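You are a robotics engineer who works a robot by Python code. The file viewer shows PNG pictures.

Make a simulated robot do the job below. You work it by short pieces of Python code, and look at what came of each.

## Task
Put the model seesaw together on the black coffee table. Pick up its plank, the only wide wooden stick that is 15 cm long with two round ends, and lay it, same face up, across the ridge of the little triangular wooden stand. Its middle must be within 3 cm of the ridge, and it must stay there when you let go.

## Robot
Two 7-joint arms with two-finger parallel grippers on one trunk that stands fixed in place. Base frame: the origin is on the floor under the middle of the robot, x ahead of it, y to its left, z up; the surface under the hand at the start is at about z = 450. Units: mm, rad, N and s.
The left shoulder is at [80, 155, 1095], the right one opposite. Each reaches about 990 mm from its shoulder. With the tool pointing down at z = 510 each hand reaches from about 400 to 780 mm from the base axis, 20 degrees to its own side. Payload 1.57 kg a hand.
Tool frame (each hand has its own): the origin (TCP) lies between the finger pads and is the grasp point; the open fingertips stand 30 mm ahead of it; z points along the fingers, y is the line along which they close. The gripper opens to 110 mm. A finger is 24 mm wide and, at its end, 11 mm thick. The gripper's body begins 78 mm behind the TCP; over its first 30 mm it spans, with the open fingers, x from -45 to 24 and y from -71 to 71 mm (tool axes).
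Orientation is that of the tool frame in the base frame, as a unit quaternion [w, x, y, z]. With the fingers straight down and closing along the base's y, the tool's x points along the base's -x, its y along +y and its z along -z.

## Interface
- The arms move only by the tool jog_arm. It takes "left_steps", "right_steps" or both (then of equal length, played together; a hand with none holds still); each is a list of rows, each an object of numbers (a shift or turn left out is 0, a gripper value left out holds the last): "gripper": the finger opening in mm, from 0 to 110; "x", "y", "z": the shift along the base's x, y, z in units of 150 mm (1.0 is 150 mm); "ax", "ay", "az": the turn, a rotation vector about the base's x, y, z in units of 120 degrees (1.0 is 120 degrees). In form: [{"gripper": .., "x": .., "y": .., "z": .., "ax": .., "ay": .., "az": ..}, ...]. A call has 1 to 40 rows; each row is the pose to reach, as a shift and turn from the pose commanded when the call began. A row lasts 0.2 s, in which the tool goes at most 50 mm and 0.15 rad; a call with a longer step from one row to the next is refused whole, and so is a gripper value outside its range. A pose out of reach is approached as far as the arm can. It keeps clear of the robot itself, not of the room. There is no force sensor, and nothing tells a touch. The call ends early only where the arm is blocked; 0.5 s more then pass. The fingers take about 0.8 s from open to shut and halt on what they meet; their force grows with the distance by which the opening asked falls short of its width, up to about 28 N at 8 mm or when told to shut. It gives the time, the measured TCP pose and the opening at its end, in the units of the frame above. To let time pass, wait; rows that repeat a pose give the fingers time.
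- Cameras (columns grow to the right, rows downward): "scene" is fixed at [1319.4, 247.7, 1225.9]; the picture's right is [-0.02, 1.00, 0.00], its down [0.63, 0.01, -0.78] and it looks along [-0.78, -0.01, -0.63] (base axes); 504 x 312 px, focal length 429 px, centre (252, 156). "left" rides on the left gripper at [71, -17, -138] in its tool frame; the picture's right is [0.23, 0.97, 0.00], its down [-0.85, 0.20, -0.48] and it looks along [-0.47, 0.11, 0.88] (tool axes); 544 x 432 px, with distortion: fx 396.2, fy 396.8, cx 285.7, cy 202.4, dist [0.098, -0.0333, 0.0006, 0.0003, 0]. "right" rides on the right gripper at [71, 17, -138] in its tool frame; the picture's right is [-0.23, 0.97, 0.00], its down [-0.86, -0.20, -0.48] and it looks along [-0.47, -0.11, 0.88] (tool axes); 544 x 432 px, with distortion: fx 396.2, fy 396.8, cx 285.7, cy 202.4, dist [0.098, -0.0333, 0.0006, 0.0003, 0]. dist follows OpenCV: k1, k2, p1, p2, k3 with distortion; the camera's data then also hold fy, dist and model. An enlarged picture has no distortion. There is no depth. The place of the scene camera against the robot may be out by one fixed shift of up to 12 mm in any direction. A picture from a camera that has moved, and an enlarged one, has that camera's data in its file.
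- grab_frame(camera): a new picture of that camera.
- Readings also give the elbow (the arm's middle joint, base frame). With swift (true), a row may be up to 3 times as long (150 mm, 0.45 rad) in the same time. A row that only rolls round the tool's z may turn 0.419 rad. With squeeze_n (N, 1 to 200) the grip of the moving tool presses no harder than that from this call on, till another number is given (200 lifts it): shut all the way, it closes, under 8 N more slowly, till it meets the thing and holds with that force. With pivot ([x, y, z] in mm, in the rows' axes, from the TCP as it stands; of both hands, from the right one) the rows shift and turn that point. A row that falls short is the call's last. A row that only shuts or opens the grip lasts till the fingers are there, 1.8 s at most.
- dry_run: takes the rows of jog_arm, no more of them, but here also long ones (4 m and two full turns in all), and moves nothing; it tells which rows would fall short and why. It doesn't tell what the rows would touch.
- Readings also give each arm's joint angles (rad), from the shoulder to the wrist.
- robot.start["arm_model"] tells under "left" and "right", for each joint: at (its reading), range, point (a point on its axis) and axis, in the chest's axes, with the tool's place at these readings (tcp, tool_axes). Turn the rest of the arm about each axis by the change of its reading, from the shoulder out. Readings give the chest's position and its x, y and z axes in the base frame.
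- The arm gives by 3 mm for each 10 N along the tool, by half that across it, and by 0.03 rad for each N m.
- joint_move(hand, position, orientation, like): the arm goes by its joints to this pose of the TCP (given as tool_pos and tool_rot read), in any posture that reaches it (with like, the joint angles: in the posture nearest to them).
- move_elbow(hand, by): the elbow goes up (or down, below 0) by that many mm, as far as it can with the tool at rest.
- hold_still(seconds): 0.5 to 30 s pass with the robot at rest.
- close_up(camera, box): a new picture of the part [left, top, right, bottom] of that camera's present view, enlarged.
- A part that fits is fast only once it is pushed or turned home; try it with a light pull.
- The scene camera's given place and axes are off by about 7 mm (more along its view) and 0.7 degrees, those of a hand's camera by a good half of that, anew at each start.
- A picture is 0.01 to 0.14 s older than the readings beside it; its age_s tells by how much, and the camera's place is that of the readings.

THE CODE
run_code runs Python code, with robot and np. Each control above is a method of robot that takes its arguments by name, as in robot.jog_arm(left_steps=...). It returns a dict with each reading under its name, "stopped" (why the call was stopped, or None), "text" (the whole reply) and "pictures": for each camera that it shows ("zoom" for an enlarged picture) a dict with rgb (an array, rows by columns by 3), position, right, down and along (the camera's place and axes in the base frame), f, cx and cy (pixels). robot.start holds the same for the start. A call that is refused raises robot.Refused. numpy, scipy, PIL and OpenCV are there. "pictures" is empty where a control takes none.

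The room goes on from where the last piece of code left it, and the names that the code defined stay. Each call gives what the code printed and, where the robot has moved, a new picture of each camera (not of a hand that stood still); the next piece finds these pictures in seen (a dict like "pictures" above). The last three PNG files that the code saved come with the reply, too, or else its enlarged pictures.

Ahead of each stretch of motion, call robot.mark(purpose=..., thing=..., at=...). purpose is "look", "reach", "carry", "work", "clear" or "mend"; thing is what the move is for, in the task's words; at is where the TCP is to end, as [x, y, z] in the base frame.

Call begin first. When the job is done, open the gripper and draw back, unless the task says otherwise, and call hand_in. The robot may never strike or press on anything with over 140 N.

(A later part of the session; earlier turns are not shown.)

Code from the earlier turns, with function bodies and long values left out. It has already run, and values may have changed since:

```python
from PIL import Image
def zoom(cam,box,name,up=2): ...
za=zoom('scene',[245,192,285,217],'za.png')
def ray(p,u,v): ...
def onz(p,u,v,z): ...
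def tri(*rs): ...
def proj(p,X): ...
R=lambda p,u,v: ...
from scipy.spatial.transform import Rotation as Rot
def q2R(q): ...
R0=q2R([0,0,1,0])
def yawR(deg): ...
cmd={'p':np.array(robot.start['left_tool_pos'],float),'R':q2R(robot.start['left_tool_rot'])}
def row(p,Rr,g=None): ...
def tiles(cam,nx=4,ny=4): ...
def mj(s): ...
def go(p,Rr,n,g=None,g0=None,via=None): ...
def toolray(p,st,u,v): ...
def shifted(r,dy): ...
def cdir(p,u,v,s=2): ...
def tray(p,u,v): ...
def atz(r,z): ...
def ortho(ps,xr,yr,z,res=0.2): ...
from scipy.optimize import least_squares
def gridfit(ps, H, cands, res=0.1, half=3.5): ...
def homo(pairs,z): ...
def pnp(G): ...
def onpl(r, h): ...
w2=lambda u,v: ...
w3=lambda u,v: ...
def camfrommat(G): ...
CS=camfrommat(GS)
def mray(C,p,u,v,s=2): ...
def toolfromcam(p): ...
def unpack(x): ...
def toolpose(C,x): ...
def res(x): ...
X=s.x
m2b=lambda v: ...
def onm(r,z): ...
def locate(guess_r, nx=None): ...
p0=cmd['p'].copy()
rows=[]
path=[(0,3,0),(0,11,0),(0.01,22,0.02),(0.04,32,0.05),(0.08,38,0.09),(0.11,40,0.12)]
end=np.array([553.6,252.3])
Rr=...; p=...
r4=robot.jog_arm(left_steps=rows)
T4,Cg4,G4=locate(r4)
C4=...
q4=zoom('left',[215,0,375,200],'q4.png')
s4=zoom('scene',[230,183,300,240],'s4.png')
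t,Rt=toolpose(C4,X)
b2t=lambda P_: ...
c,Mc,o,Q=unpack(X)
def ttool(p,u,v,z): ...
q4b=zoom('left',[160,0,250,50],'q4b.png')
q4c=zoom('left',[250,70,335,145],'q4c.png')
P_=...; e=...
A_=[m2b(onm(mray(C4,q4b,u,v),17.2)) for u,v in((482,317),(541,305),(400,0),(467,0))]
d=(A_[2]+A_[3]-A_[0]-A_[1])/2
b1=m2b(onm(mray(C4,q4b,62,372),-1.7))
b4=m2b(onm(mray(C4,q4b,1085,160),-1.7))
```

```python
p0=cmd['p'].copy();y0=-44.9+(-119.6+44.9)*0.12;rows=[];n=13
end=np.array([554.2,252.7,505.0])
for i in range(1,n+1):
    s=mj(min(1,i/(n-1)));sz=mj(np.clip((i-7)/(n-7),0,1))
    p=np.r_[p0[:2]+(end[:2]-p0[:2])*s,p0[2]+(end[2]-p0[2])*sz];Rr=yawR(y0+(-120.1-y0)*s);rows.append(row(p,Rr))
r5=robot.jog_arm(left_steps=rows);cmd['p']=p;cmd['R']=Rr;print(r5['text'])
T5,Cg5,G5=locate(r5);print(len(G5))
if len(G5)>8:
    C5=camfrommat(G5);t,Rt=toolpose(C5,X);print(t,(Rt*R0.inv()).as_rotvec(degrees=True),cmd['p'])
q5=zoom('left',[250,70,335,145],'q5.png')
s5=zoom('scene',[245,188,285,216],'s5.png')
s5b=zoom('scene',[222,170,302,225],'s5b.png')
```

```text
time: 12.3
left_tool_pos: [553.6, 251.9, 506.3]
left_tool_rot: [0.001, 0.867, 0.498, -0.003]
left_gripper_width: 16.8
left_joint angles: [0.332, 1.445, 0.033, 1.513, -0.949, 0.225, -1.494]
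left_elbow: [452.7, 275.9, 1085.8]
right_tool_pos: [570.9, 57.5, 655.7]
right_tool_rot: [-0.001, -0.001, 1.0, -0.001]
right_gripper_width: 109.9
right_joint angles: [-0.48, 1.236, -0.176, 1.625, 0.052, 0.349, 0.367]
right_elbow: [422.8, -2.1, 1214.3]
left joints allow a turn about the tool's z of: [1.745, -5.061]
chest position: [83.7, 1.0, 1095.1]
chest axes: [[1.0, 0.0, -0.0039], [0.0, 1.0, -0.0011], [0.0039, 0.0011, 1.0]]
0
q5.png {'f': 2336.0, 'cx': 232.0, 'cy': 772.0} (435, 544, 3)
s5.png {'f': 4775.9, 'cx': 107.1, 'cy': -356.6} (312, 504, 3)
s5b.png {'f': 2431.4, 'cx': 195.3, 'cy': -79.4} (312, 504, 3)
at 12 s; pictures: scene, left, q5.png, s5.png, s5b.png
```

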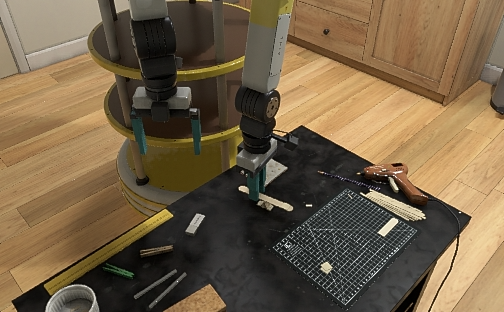

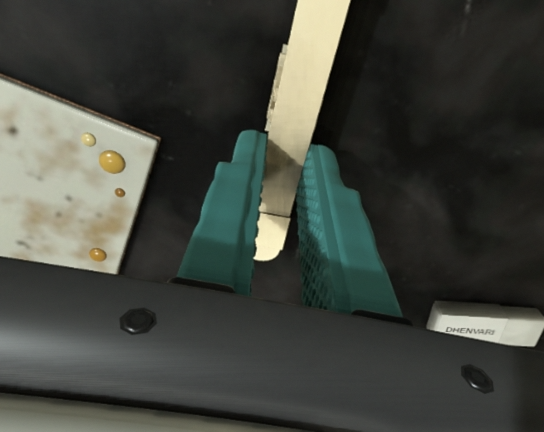

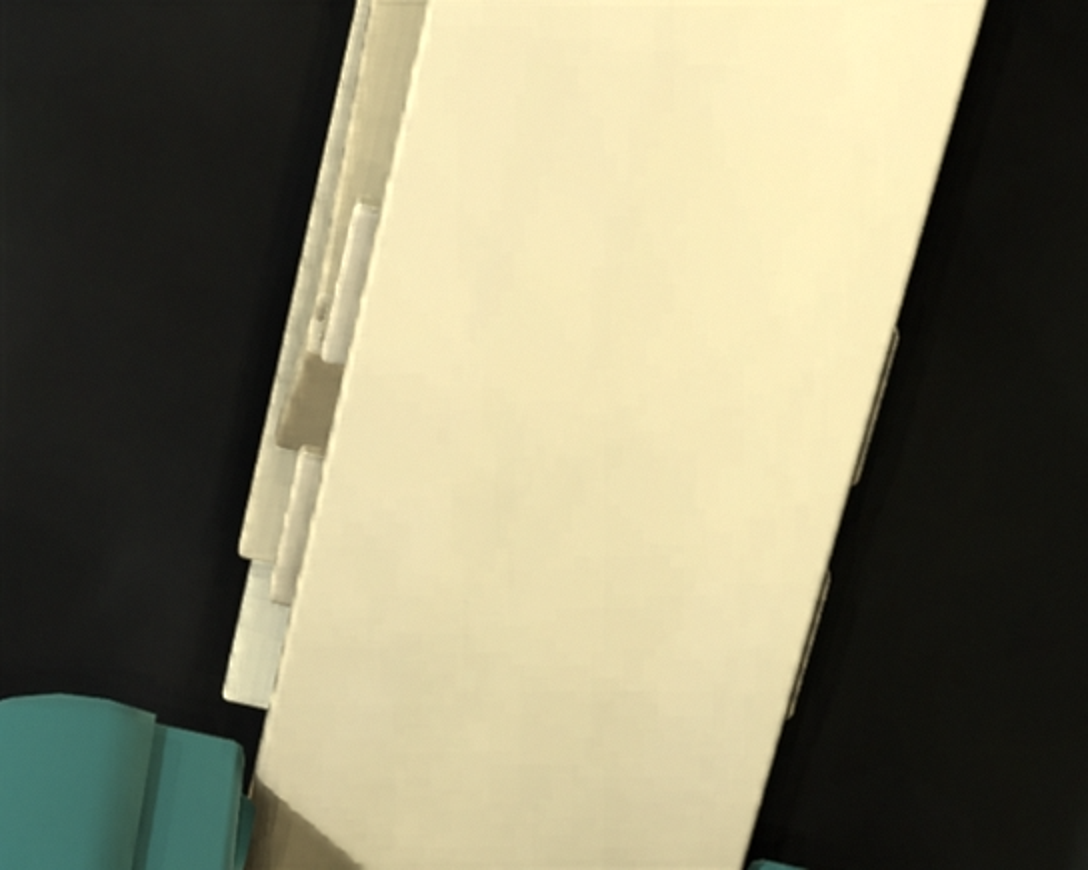

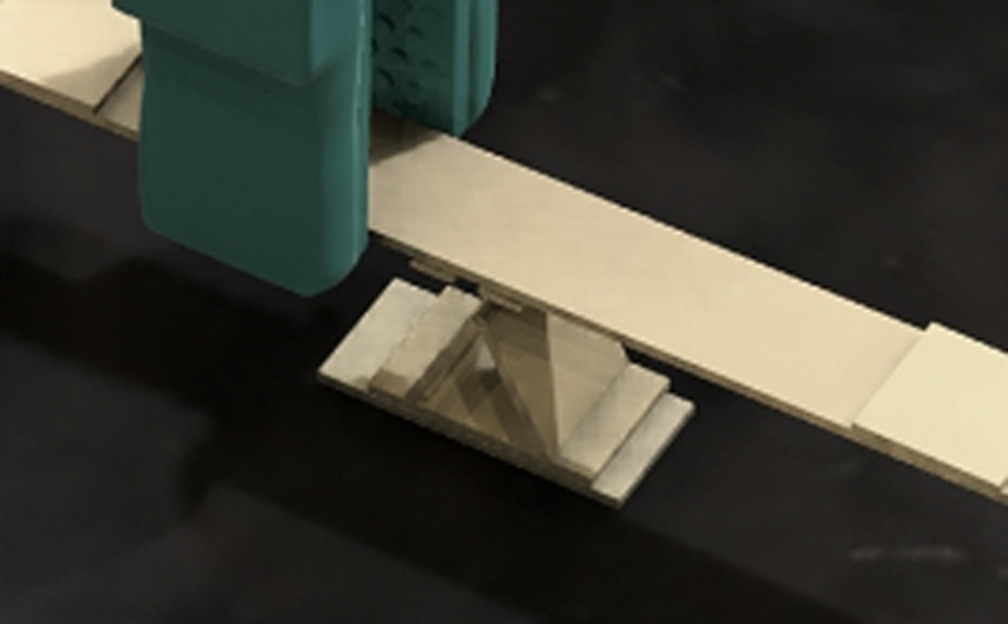

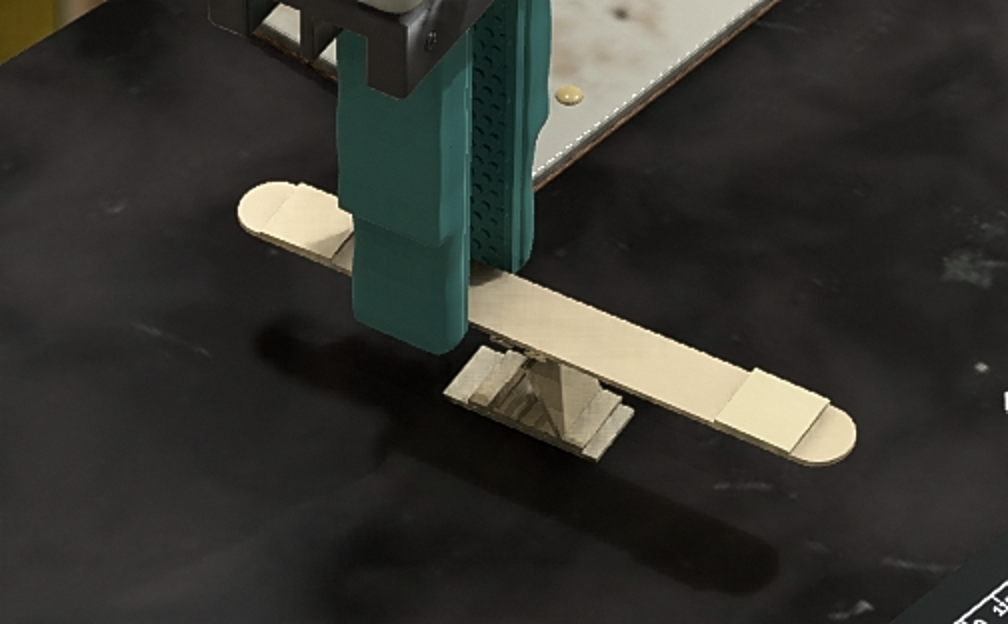

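```python
q5b=zoom('left',[255,35,315,130],'q5b.png')
s5c=zoom('scene',[256,197,274,209],'s5c.png')
```

```text
q5b.png {'f': 1863.0, 'cx': 275.2, 'cy': 774.1} (435, 544, 3)
s5c.png {'f': 6857.7, 'cx': 44.0, 'cy': -596.0} (312, 504, 3)
at 12 s; pictures: q5b.png, s5c.png
```

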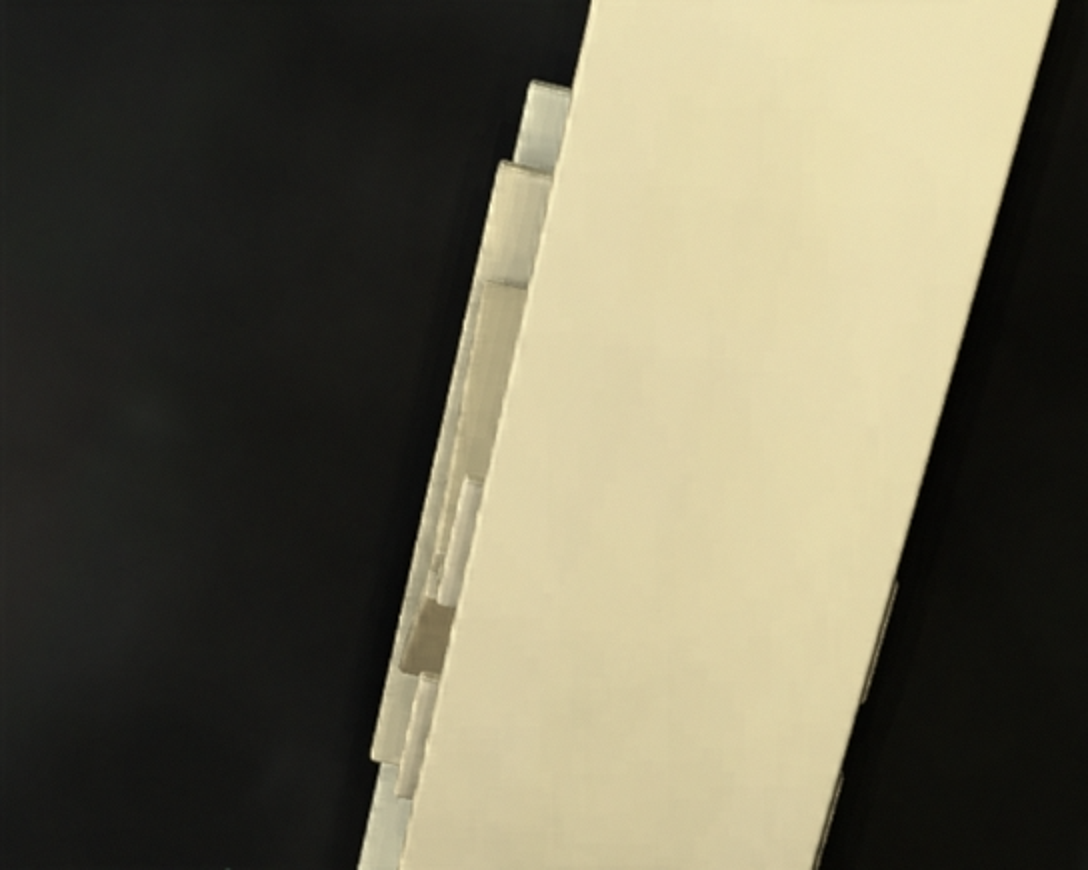

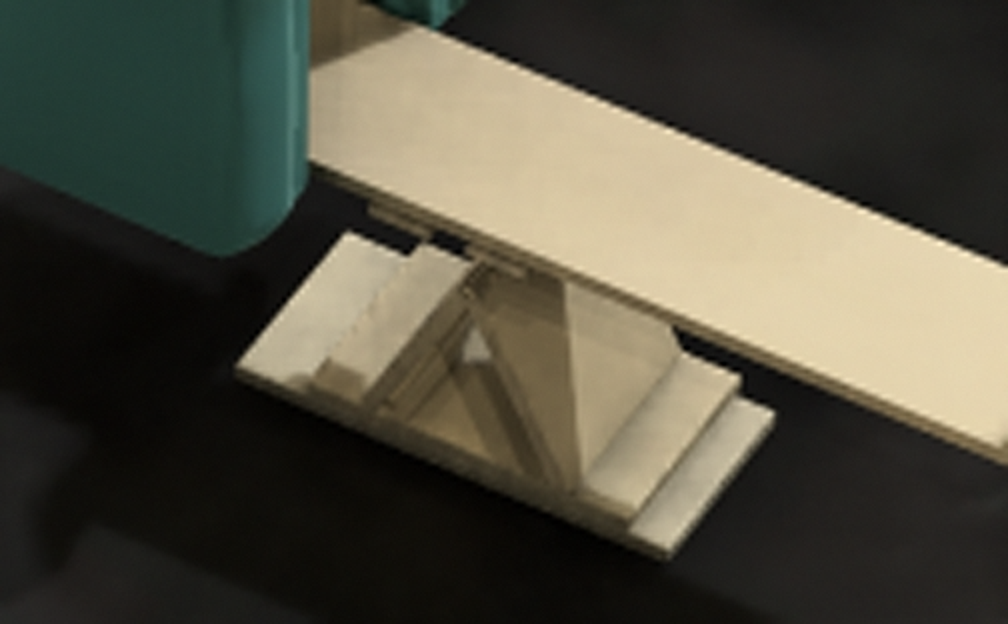

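```python
SB2=m2b([-129.14,86.55,-1.6]);SB3=m2b([-91.5,96.7,-1.6])
RN=np.array([573.76,269.34,469.15]);ud=np.array([np.cos(np.radians(150.2)),np.sin(np.radians(150.2)),0]);al=np.array([ud[1],-ud[0],0]);RC=RN+8.8*ud
RF=RN+17.6*ud-1.0*al
def fitpose(st,ph,hand,scn):
    rd=[(np.array(st['left_tool_pos']),q2R(st['left_tool_rot'])),toolfromcam(ph)]
    def f(x):
        t=x[:3];Rt=Rot.from_rotvec(x[3:]/1000)*rd[0][1];r=[]
        for W,p,u,v in hand: r+=list(np.cross(W-(t+Rt.apply(c)),Rt.apply(Mc@cdir(p,u,v)))/0.15)
        for Tt,p,u,v in scn:
            oo,d=mray(CS,p,u,v);r+=list(np.cross(t+Rt.apply(Tt)-m2b(oo),Q@d)/0.25)
        for p_,R_ in rd: r+=list((t-p_)/0.8)+list((Rt*R_.inv()).as_rotvec()/0.003)
        return np.array(r)
    s=least_squares(f,np.r_[rd[0][0],0,0,0]);t=s.x[:3];Rt=Rot.from_rotvec(s.x[3:]/1000)*rd[0][1]
    G=t+Rt.apply([24.17,-0.2,29.3])
    print('tool',t,(Rt*R0.inv()).as_rotvec(degrees=True),'cost',s.cost,'groove-ridge along,across,z',(G-RC)@al,(G-RC)@ud,(G-RC)[2]);print(s.fun[:-12].round(1))
    return t,Rt,G
t5,R5,G_=fitpose(r5,q5,[(SB2,q5,223,697),(SB3,q5b,530,83),(RF,q5,307,352)],
 [([17.1,9.1,30.7],s5c,368,214),([22.55,9.1,30.7],s5c,426,240),([25.8,9.1,30.7],s5c,463,253),([31.2,9.1,30.7],s5c,522,279)])
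for k,(u,v) in dict(b1=(931,323),b2=(851,425)).items(): print(k,R5.inv().apply(m2b(onm(mray(CS,s5,u,v),t5[2]-26.5-o[2]))-t5))
print(np.degrees(np.arctan2(*R5.apply([1,0,0])[1::-1])),R5.apply([1,0,0])[2],R5.apply([0,1,0])[2])
```

```text
tool [554.42 251.53 505.5 ] [  -0.34    0.08 -120.28] cost 11.80609294544523 groove-ridge along,across,z -1.0039466050490145 -0.7682935515536771 6.960409399337038
[-1.2 -0.   0.2 -1.9 -1.   0.2 -0.2  1.7 -0.4 -0.4 -0.2  0.4 -1.1 -0.2
  1.1 -1.   0.7  1.  -1.4  0.7  1.4]
b1 [72.4  -9.09 26.26]
b2 [72.29  9.09 26.2 ]
59.723325124380075 -0.0037096900207569225 -0.0034247752394926407
at 12 s; pictures: none, as the robot has not moved
```

```python
r6=go(cmd['p']+np.array([-0.1,1.2,-4.4]),cmd['R'],3)
q6=zoom('left',[250,70,335,145],'q6.png')
q6b=zoom('left',[255,35,315,130],'q6b.png')
s6c=zoom('scene',[256,197,274,209],'s6c.png')
```

```text
time: 13.2
left_tool_pos: [553.3, 254.7, 501.6]
left_tool_rot: [0.0, 0.867, 0.498, -0.003]
left_gripper_width: 16.8
left_joint angles: [0.34, 1.456, 0.035, 1.501, -0.951, 0.227, -1.501]
left_elbow: [453.5, 284.4, 1080.4]
right_tool_pos: [571.0, 57.3, 655.7]
right_tool_rot: [-0.001, 0.0, 1.0, -0.001]
right_gripper_width: 109.9
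right_joint angles: [-0.48, 1.236, -0.176, 1.625, 0.052, 0.349, 0.367]
right_elbow: [422.8, -2.1, 1214.3]
left joints allow a turn about the tool's z of: [1.745, -5.236]
chest position: [83.7, 1.0, 1095.1]
chest axes: [[1.0, 0.0, -0.004], [0.0, 1.0, -0.0011], [0.004, 0.0011, 1.0]]
q6.png {'f': 2336.0, 'cx': 232.0, 'cy': 772.0} (435, 544, 3)
q6b.png {'f': 1863.0, 'cx': 275.2, 'cy': 774.1} (435, 544, 3)
s6c.png {'f': 6857.7, 'cx': 44.0, 'cy': -596.0} (312, 504, 3)
at 13 s; pictures: scene, left, q6.png, q6b.png, s6c.png
```

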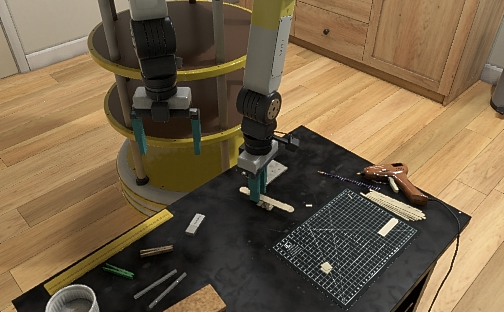

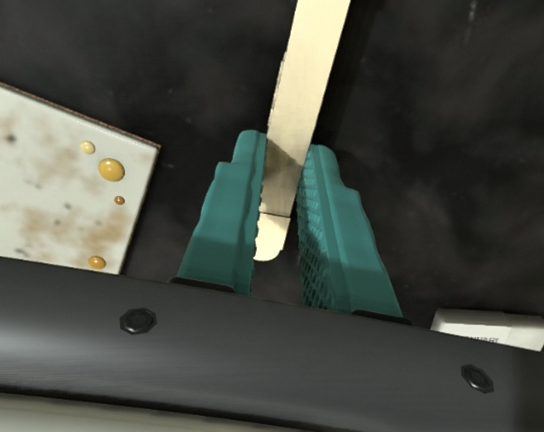

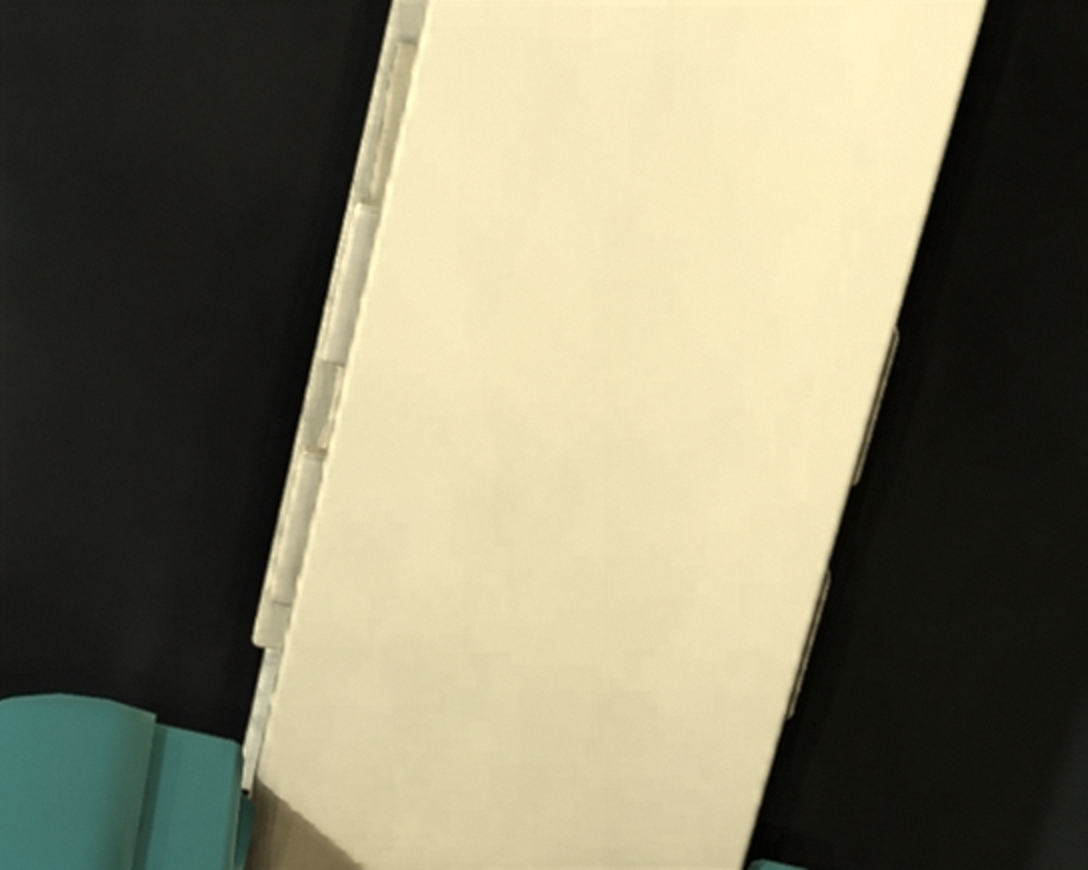

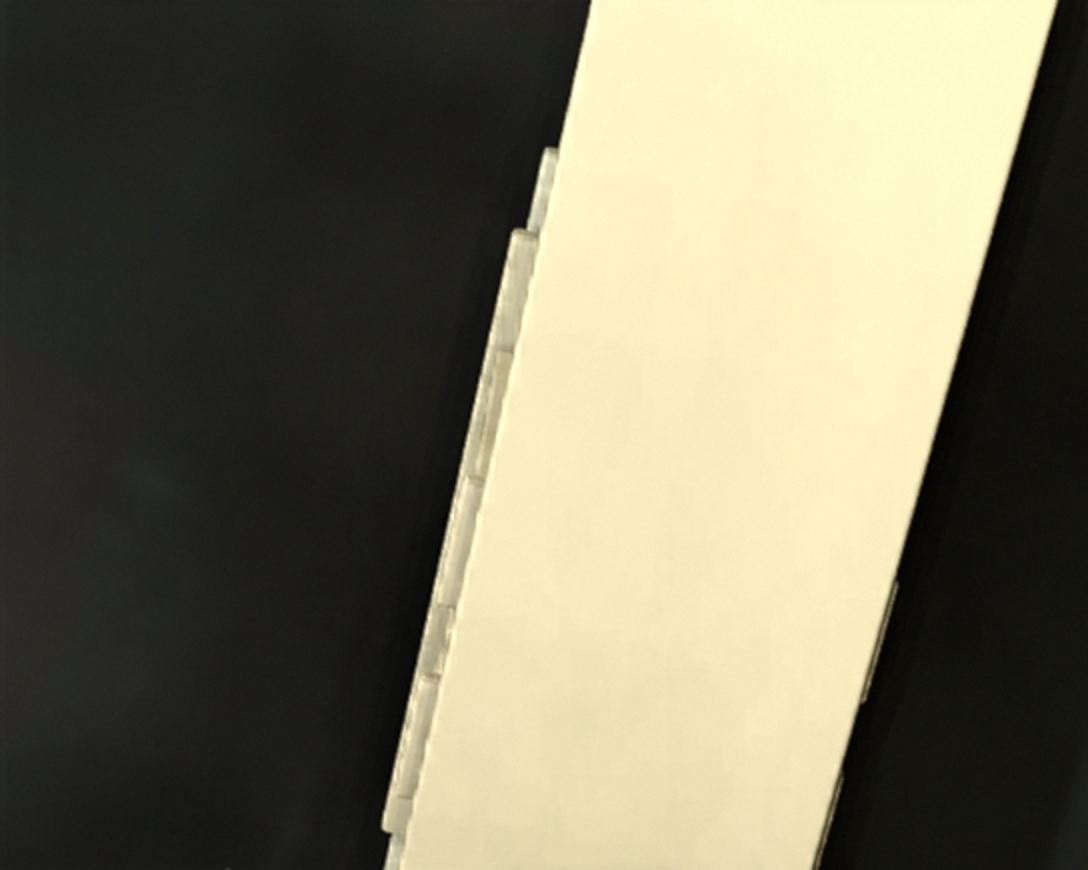

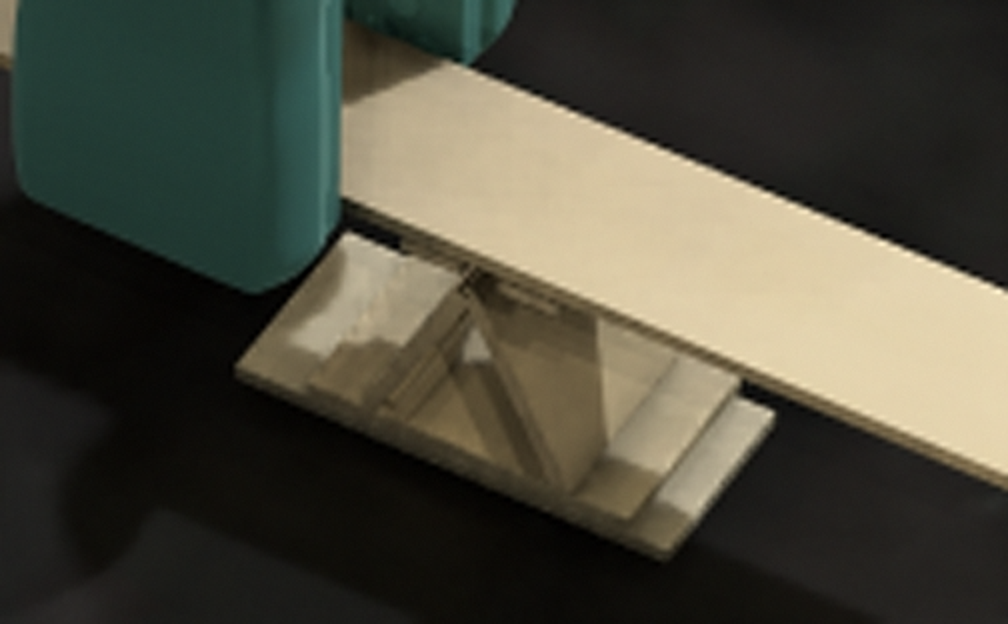

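```python
t6,R6,G_=fitpose(r6,q6,[(SB2,q6,239,790),(SB3,q6b,545,149)],
 [([17.1,9.1,30.7],s6c,400,249),([31.2,9.1,30.7],s6c,554,315),([25.8,9.1,30.7],s6c,495,288)])
print(t6-t5,cmd['p'])
# second-layer corners, from the previous view, as a check
for (p,u,v),(p_,u_,v_) in (((q5,239,553),(q6,252,642)),((q5b,499,163),(q6b,513,232))):
    W=atz((t5+R5.apply(c),R5.apply(Mc@cdir(p,u,v))),451.5);W2=atz((t6+R6.apply(c),R6.apply(Mc@cdir(p_,u_,v_))),451.5);print((W-RC)@al,(W-RC)@ud,(W2-RC)@al,(W2-RC)@ud)
print((SB2-RC)@al,(SB3-RC)@al,(SB2-RC)@ud)
```

```text
tool [554.23 254.09 501.55] [  -0.3     0.03 -120.29] cost 8.832850902513897 groove-ridge along,across,z 1.1277101110524035 0.6360840533040708 3.013075211811554
[-1.7  0.9 -0.  -0.7 -0.2  0.1 -0.5 -0.1  0.5 -1.4  0.5  1.4 -1.   0.8
  1. ]
[-0.19  2.56 -3.95] [554.1 253.9 500.6]
-14.474854014623084 9.51266637580195 -14.472779671781106 9.76613178506459
14.497441446993495 9.404168619725283 14.499833978609828 9.602742203762169
-20.79938029990285 18.185130191734807 9.008981942776234
at 13 s; pictures: none, as the robot has not moved
```

```python
r7=go(cmd['p']+np.array([0.0,-1.1,-1.3]),cmd['R'],2)
q7=zoom('left',[250,70,335,145],'q7.png')
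q7b=zoom('left',[255,35,315,130],'q7b.png')
s7c=zoom('scene',[256,197,274,209],'s7c.png')
```

```text
time: 13.7
left_tool_pos: [553.9, 252.8, 501.4]
left_tool_rot: [0.001, 0.867, 0.498, -0.003]
left_gripper_width: 16.8
left_joint angles: [0.339, 1.457, 0.033, 1.501, -0.951, 0.225, -1.497]
left_elbow: [451.5, 284.0, 1079.7]
right_tool_pos: [571.0, 57.3, 655.7]
right_tool_rot: [-0.001, 0.0, 1.0, -0.001]
right_gripper_width: 109.9
right_joint angles: [-0.48, 1.236, -0.176, 1.625, 0.052, 0.349, 0.367]
right_elbow: [422.8, -2.1, 1214.3]
left joints allow a turn about the tool's z of: [1.745, -5.236]
chest position: [83.7, 0.9, 1095.1]
chest axes: [[1.0, 0.0, -0.004], [0.0, 1.0, -0.001], [0.004, 0.001, 1.0]]
q7.png {'f': 2336.0, 'cx': 232.0, 'cy': 772.0} (435, 544, 3)
q7b.png {'f': 1863.0, 'cx': 275.2, 'cy': 774.1} (435, 544, 3)
s7c.png {'f': 6857.7, 'cx': 44.0, 'cy': -596.0} (312, 504, 3)
at 14 s; pictures: scene, q7.png, q7b.png, s7c.png
```

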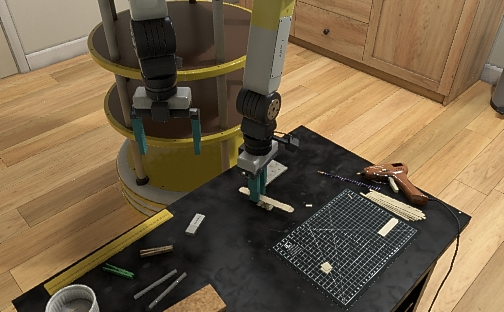

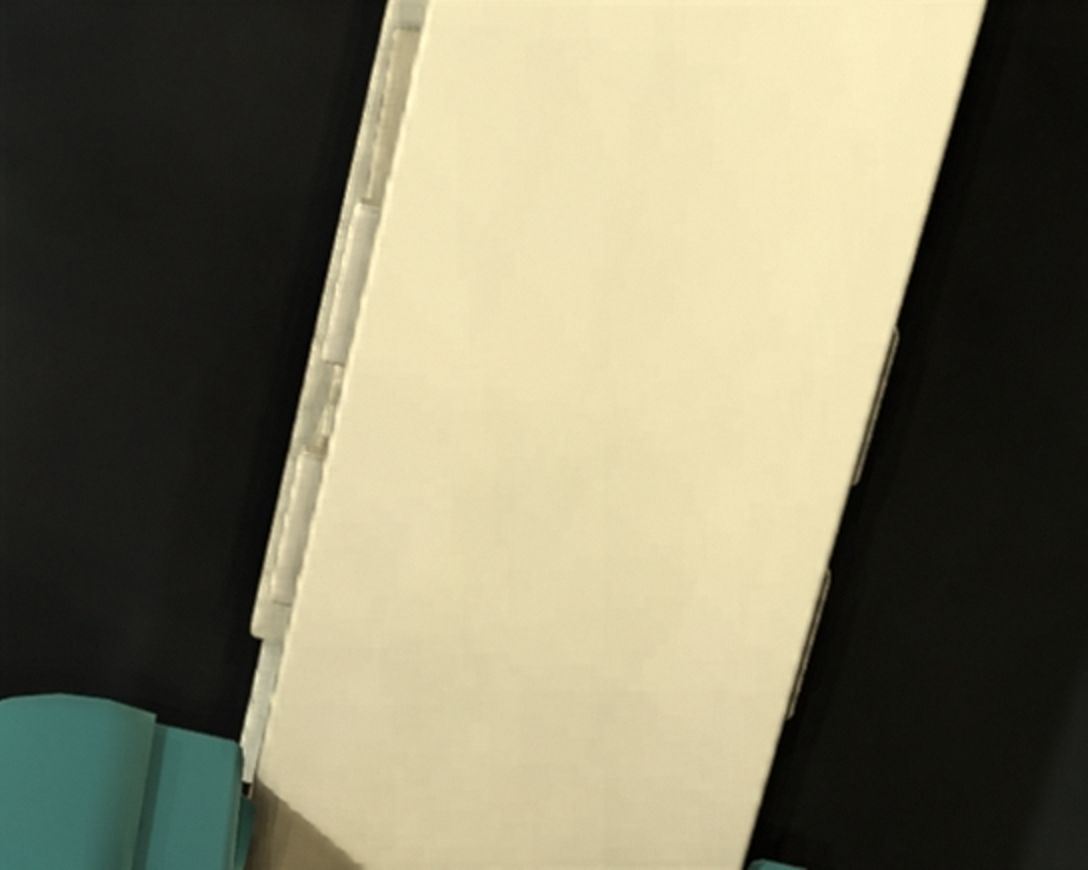

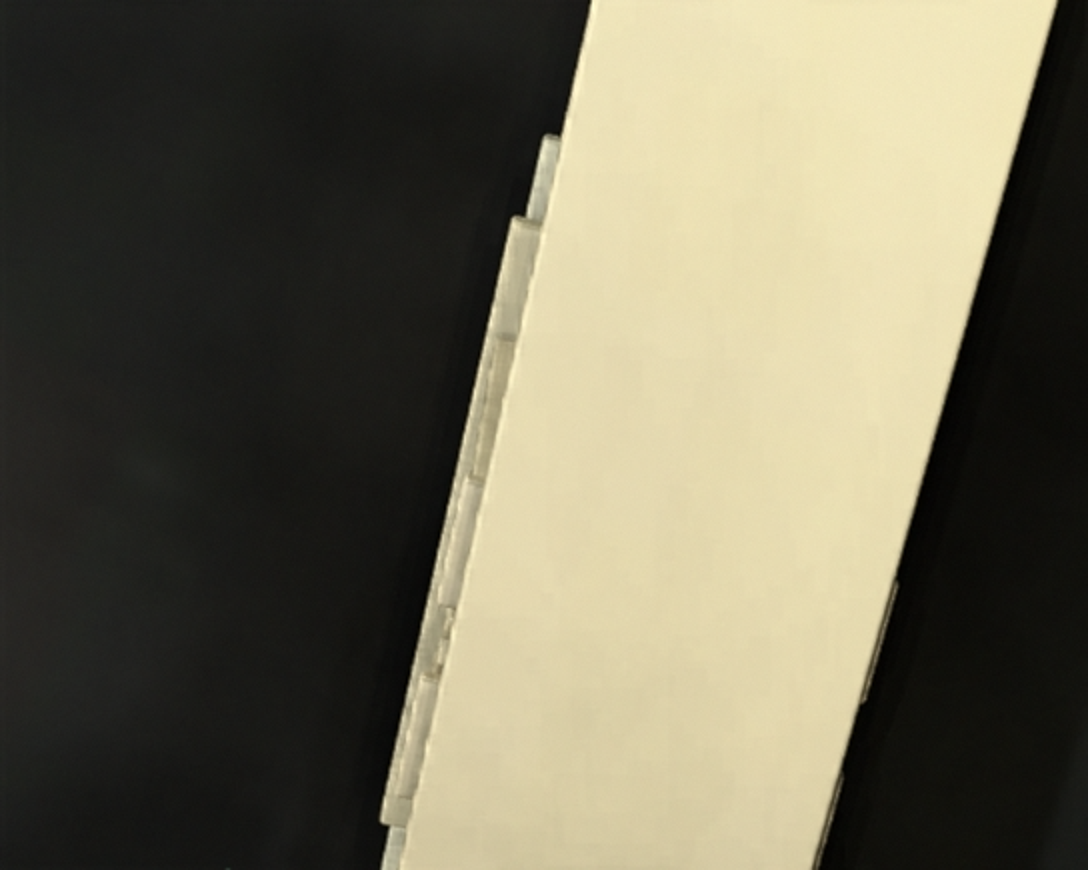

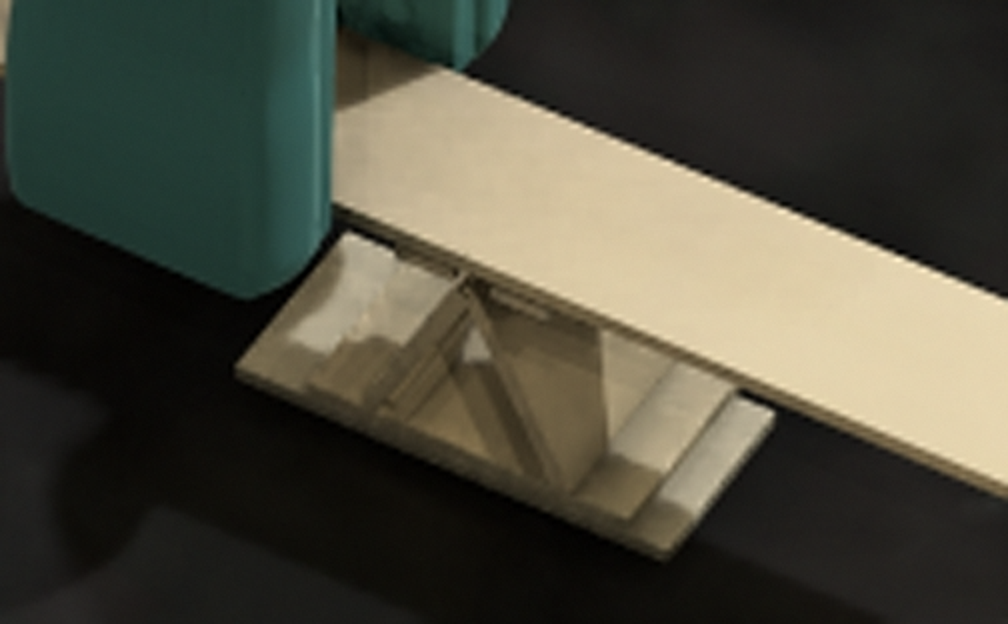

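```python
L2a=RC-14.48*al+9.6*ud;L2a[2]=451.5;L2b=RC+14.5*al+9.5*ud;L2b[2]=451.5
t7,R7,G_=fitpose(r7,q7,[(SB3,q7b,544,136),(L2a,q7,250,633),(L2b,q7b,513,218)],
 [([17.1,9.1,30.7],s7c,392,254),([31.2,9.1,30.7],s7c,546,320),([25.8,9.1,30.7],s7c,487,293)])
print(t7-t6,cmd['p'])
```

```text
tool [554.15 253.39 500.96] [  -0.34   -0.   -120.25] cost 5.386838666958676 groove-ridge along,across,z 0.4614769983955238 0.36845024643221774 2.403656077640562
[-1.2 -0.4  0.1 -0.6  0.7 -0.1  0.1 -0.1  0.  -0.2 -0.2  0.2 -1.1  0.4
  1.1 -0.7  0.7  0.7]
[-0.08 -0.7  -0.59] [554.1 252.8 499.3]
at 14 s; pictures: none, as the robot has not moved
```

```python
r8=go(cmd['p']+np.array([0.0,-0.1,-2.0]),cmd['R'],2)
q8=zoom('left',[250,70,335,145],'q8.png')
q8b=zoom('left',[255,35,315,130],'q8b.png')
s8c=zoom('scene',[256,197,274,209],'s8c.png')
```

```text
time: 14.3
left_tool_pos: [553.5, 252.5, 500.7]
left_tool_rot: [0.001, 0.867, 0.498, -0.002]
left_gripper_width: 16.8
left_joint angles: [0.335, 1.461, 0.031, 1.497, -0.951, 0.222, -1.494]
left_elbow: [451.7, 284.2, 1080.2]
right_tool_pos: [570.9, 57.3, 655.7]
right_tool_rot: [-0.001, 0.0, 1.0, -0.001]
right_gripper_width: 109.9
right_joint angles: [-0.48, 1.236, -0.176, 1.625, 0.052, 0.349, 0.367]
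right_elbow: [422.8, -2.1, 1214.3]
left joints allow a turn about the tool's z of: [1.745, -5.236]
chest position: [83.7, 0.9, 1095.1]
chest axes: [[1.0, 0.0, -0.0039], [0.0, 1.0, -0.001], [0.0039, 0.001, 1.0]]
q8.png {'f': 2336.0, 'cx': 232.0, 'cy': 772.0} (435, 544, 3)
q8b.png {'f': 1863.0, 'cx': 275.2, 'cy': 774.1} (435, 544, 3)
s8c.png {'f': 6857.7, 'cx': 44.0, 'cy': -596.0} (312, 504, 3)
at 14 s; pictures: scene, q8.png, q8b.png, s8c.png
```

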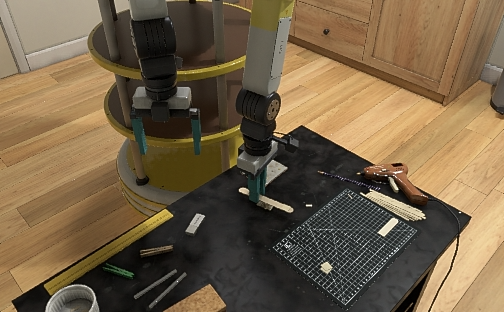

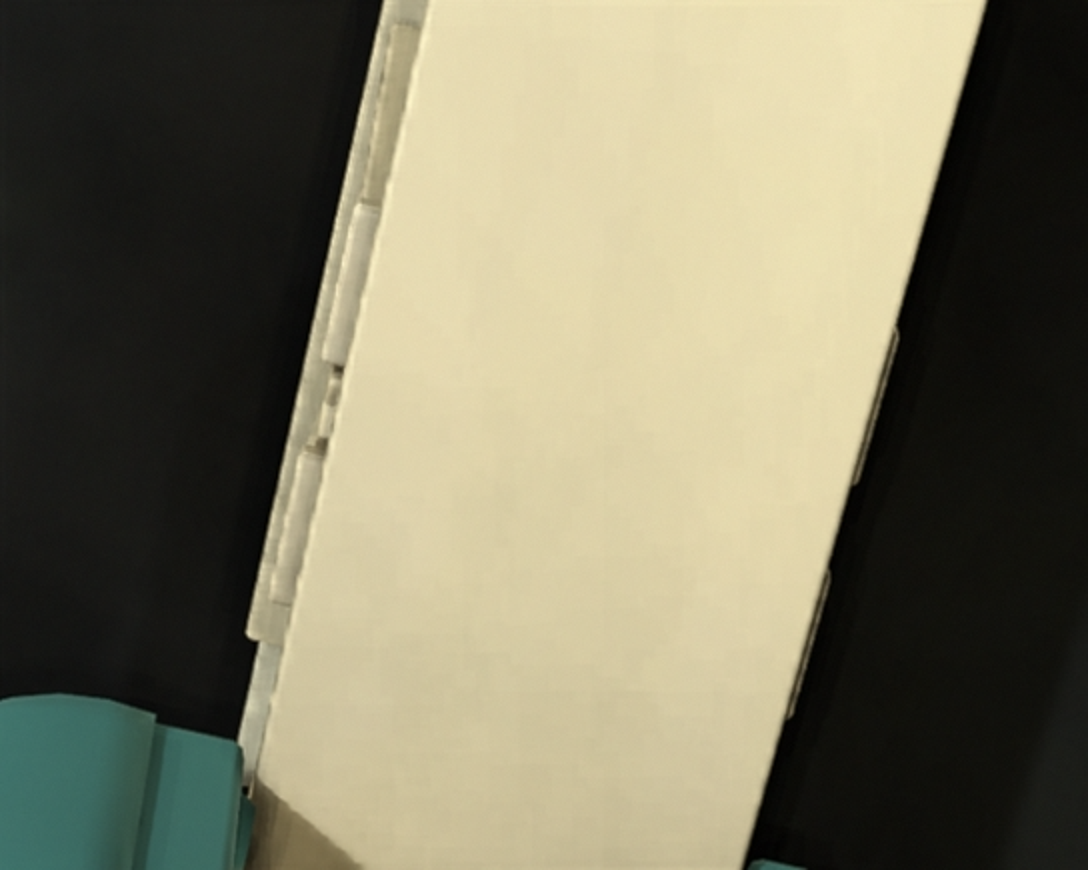

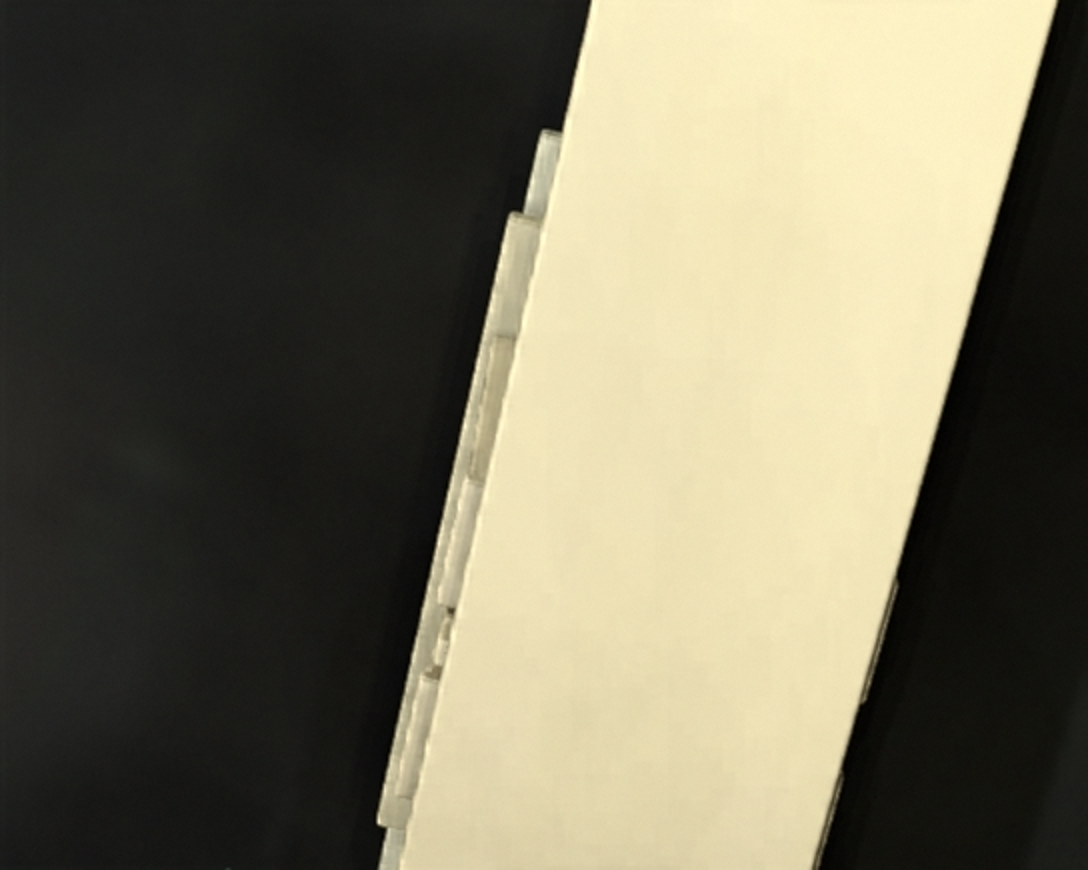

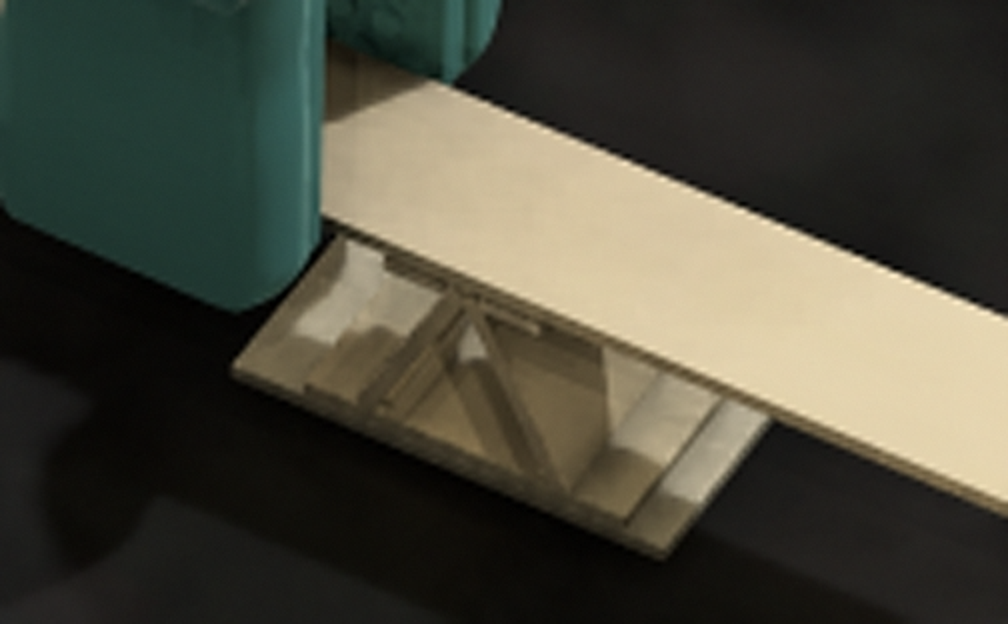

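```python
t8,R8,G_=fitpose(r8,q8,[(SB3-0.2*al,q8b,542,131),(L2a-0.2*al,q8,246,635),(L2b-0.2*al,q8b,510,213)],
 [([17.1,9.1,30.7],s8c,384,270),([31.2,9.1,30.7],s8c,538,336),([25.8,9.1,30.7],s8c,480,310)])
print(t8-t7,cmd['p'])
a=np.array(s7c['rgb'])[140:290,100:400];b=np.array(s8c['rgb'])[140:290,100:400]
Image.fromarray(np.clip(np.vstack([a,b])*1.5,0,255).astype(np.uint8)).resize((1200,1200),Image.BICUBIC).save('cmp.png')
```

```text
tool [554.02 252.71 499.2 ] [  -0.33    0.02 -120.24] cost 5.987497899833963 groove-ridge along,across,z -0.18231907126367955 0.15525302010946682 0.6502428089156069
[-1.2 -0.6  0.1 -0.5  0.4 -0.1  0.4 -0.1 -0.  -0.  -0.6  0.  -0.9  0.
  0.9 -0.3 -0.   0.3]
[-0.13 -0.68 -1.76] [554.1 252.7 497.3]
at 14 s; pictures: cmp.png
```

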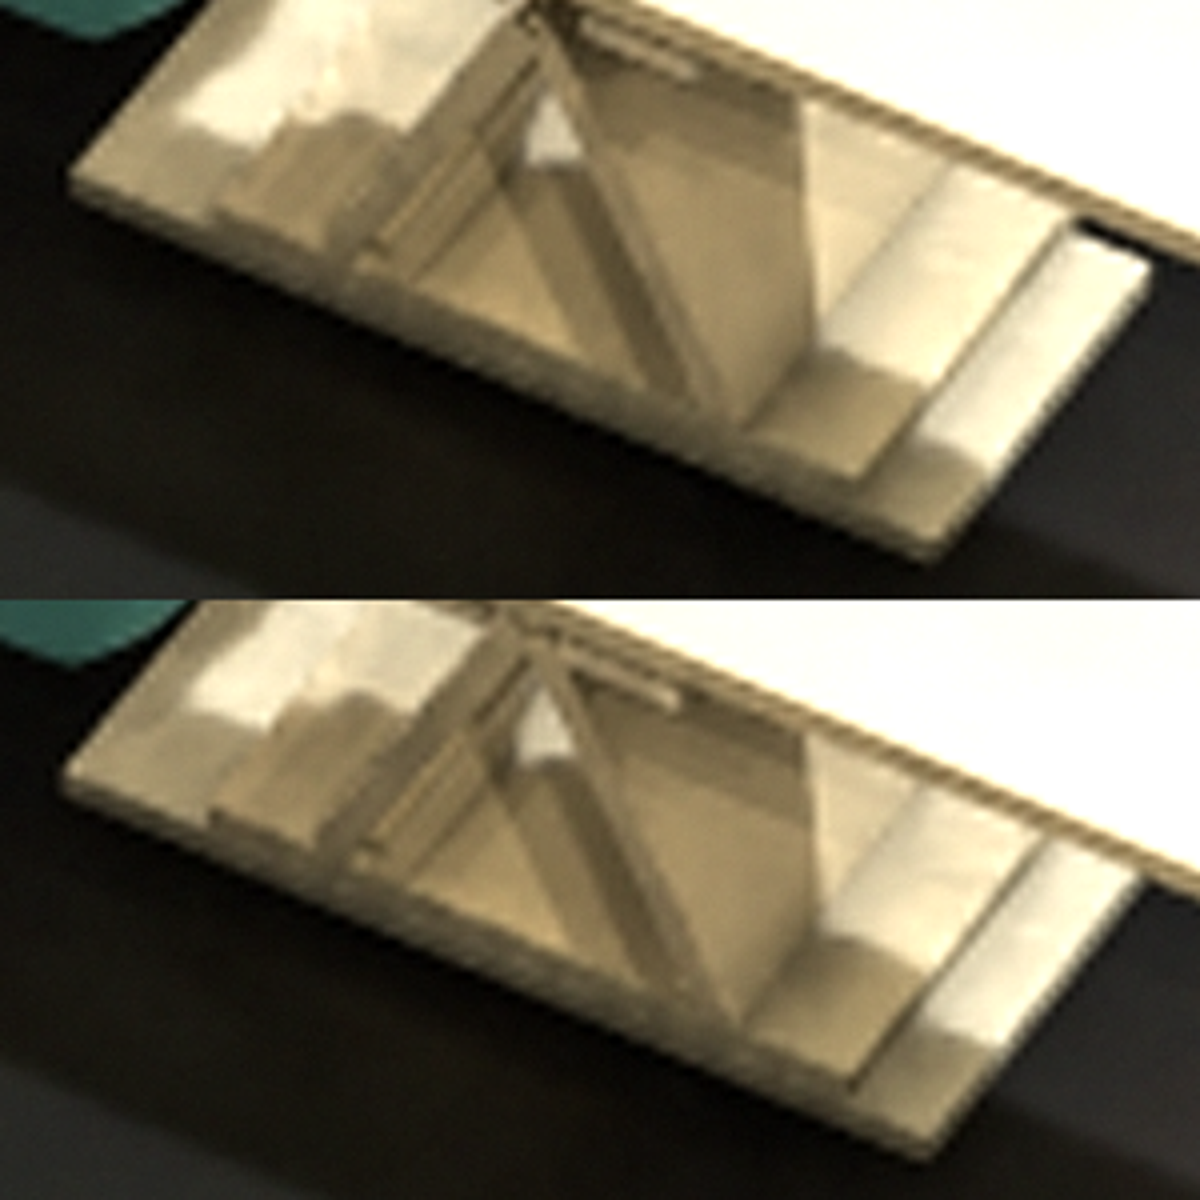

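```python
p0=cmd['p'].copy();Rr=cmd['R']
robot.mark(purpose='clear',thing='plank',at=[float(p0[0]),float(p0[1]),float(p0[2]+120)])
rows=[row(p0,Rr,34)]
n=8
for i in range(1,n+1):
    s=mj(i/n);rows.append(row(p0+[0,0,120*s],Rr,34+(70-34)*i/n))
r9=robot.jog_arm(left_steps=rows);cmd['p']=p0+[0,0,120];print(r9['text'])
s9=zoom('scene',[228,178,302,226],'s9.png')
s9c=zoom('scene',[256,197,274,209],'s9c.png')
q9=zoom('left',[220,0,380,150],'q9.png')
```

```text
time: 16.9
left_tool_pos: [554.4, 252.8, 619.0]
left_tool_rot: [0.001, 0.867, 0.499, -0.002]
left_gripper_width: 70.1
left_joint angles: [0.34, 1.168, 0.082, 1.756, -0.932, 0.279, -1.501]
left_elbow: [436.3, 297.3, 1192.7]
right_tool_pos: [571.0, 57.3, 655.7]
right_tool_rot: [-0.001, 0.0, 1.0, -0.001]
right_gripper_width: 109.9
right_joint angles: [-0.48, 1.237, -0.175, 1.625, 0.052, 0.349, 0.367]
right_elbow: [422.8, -2.1, 1214.3]
left joints allow a turn about the tool's z of: [1.745, -4.712]
chest position: [83.7, 1.0, 1095.1]
chest axes: [[1.0, 0.0, -0.0039], [0.0, 1.0, -0.0011], [0.0039, 0.0011, 1.0]]
s9.png {'f': 2785.9, 'cx': 167.5, 'cy': -143.0} (312, 504, 3)
s9c.png {'f': 6857.7, 'cx': 44.0, 'cy': -596.0} (312, 504, 3)
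q9.png {'f': 1182.6, 'cx': 229.9, 'cy': 590.4} (435, 544, 3)
at 17 s; pictures: scene, left, s9.png, s9c.png, q9.png
```

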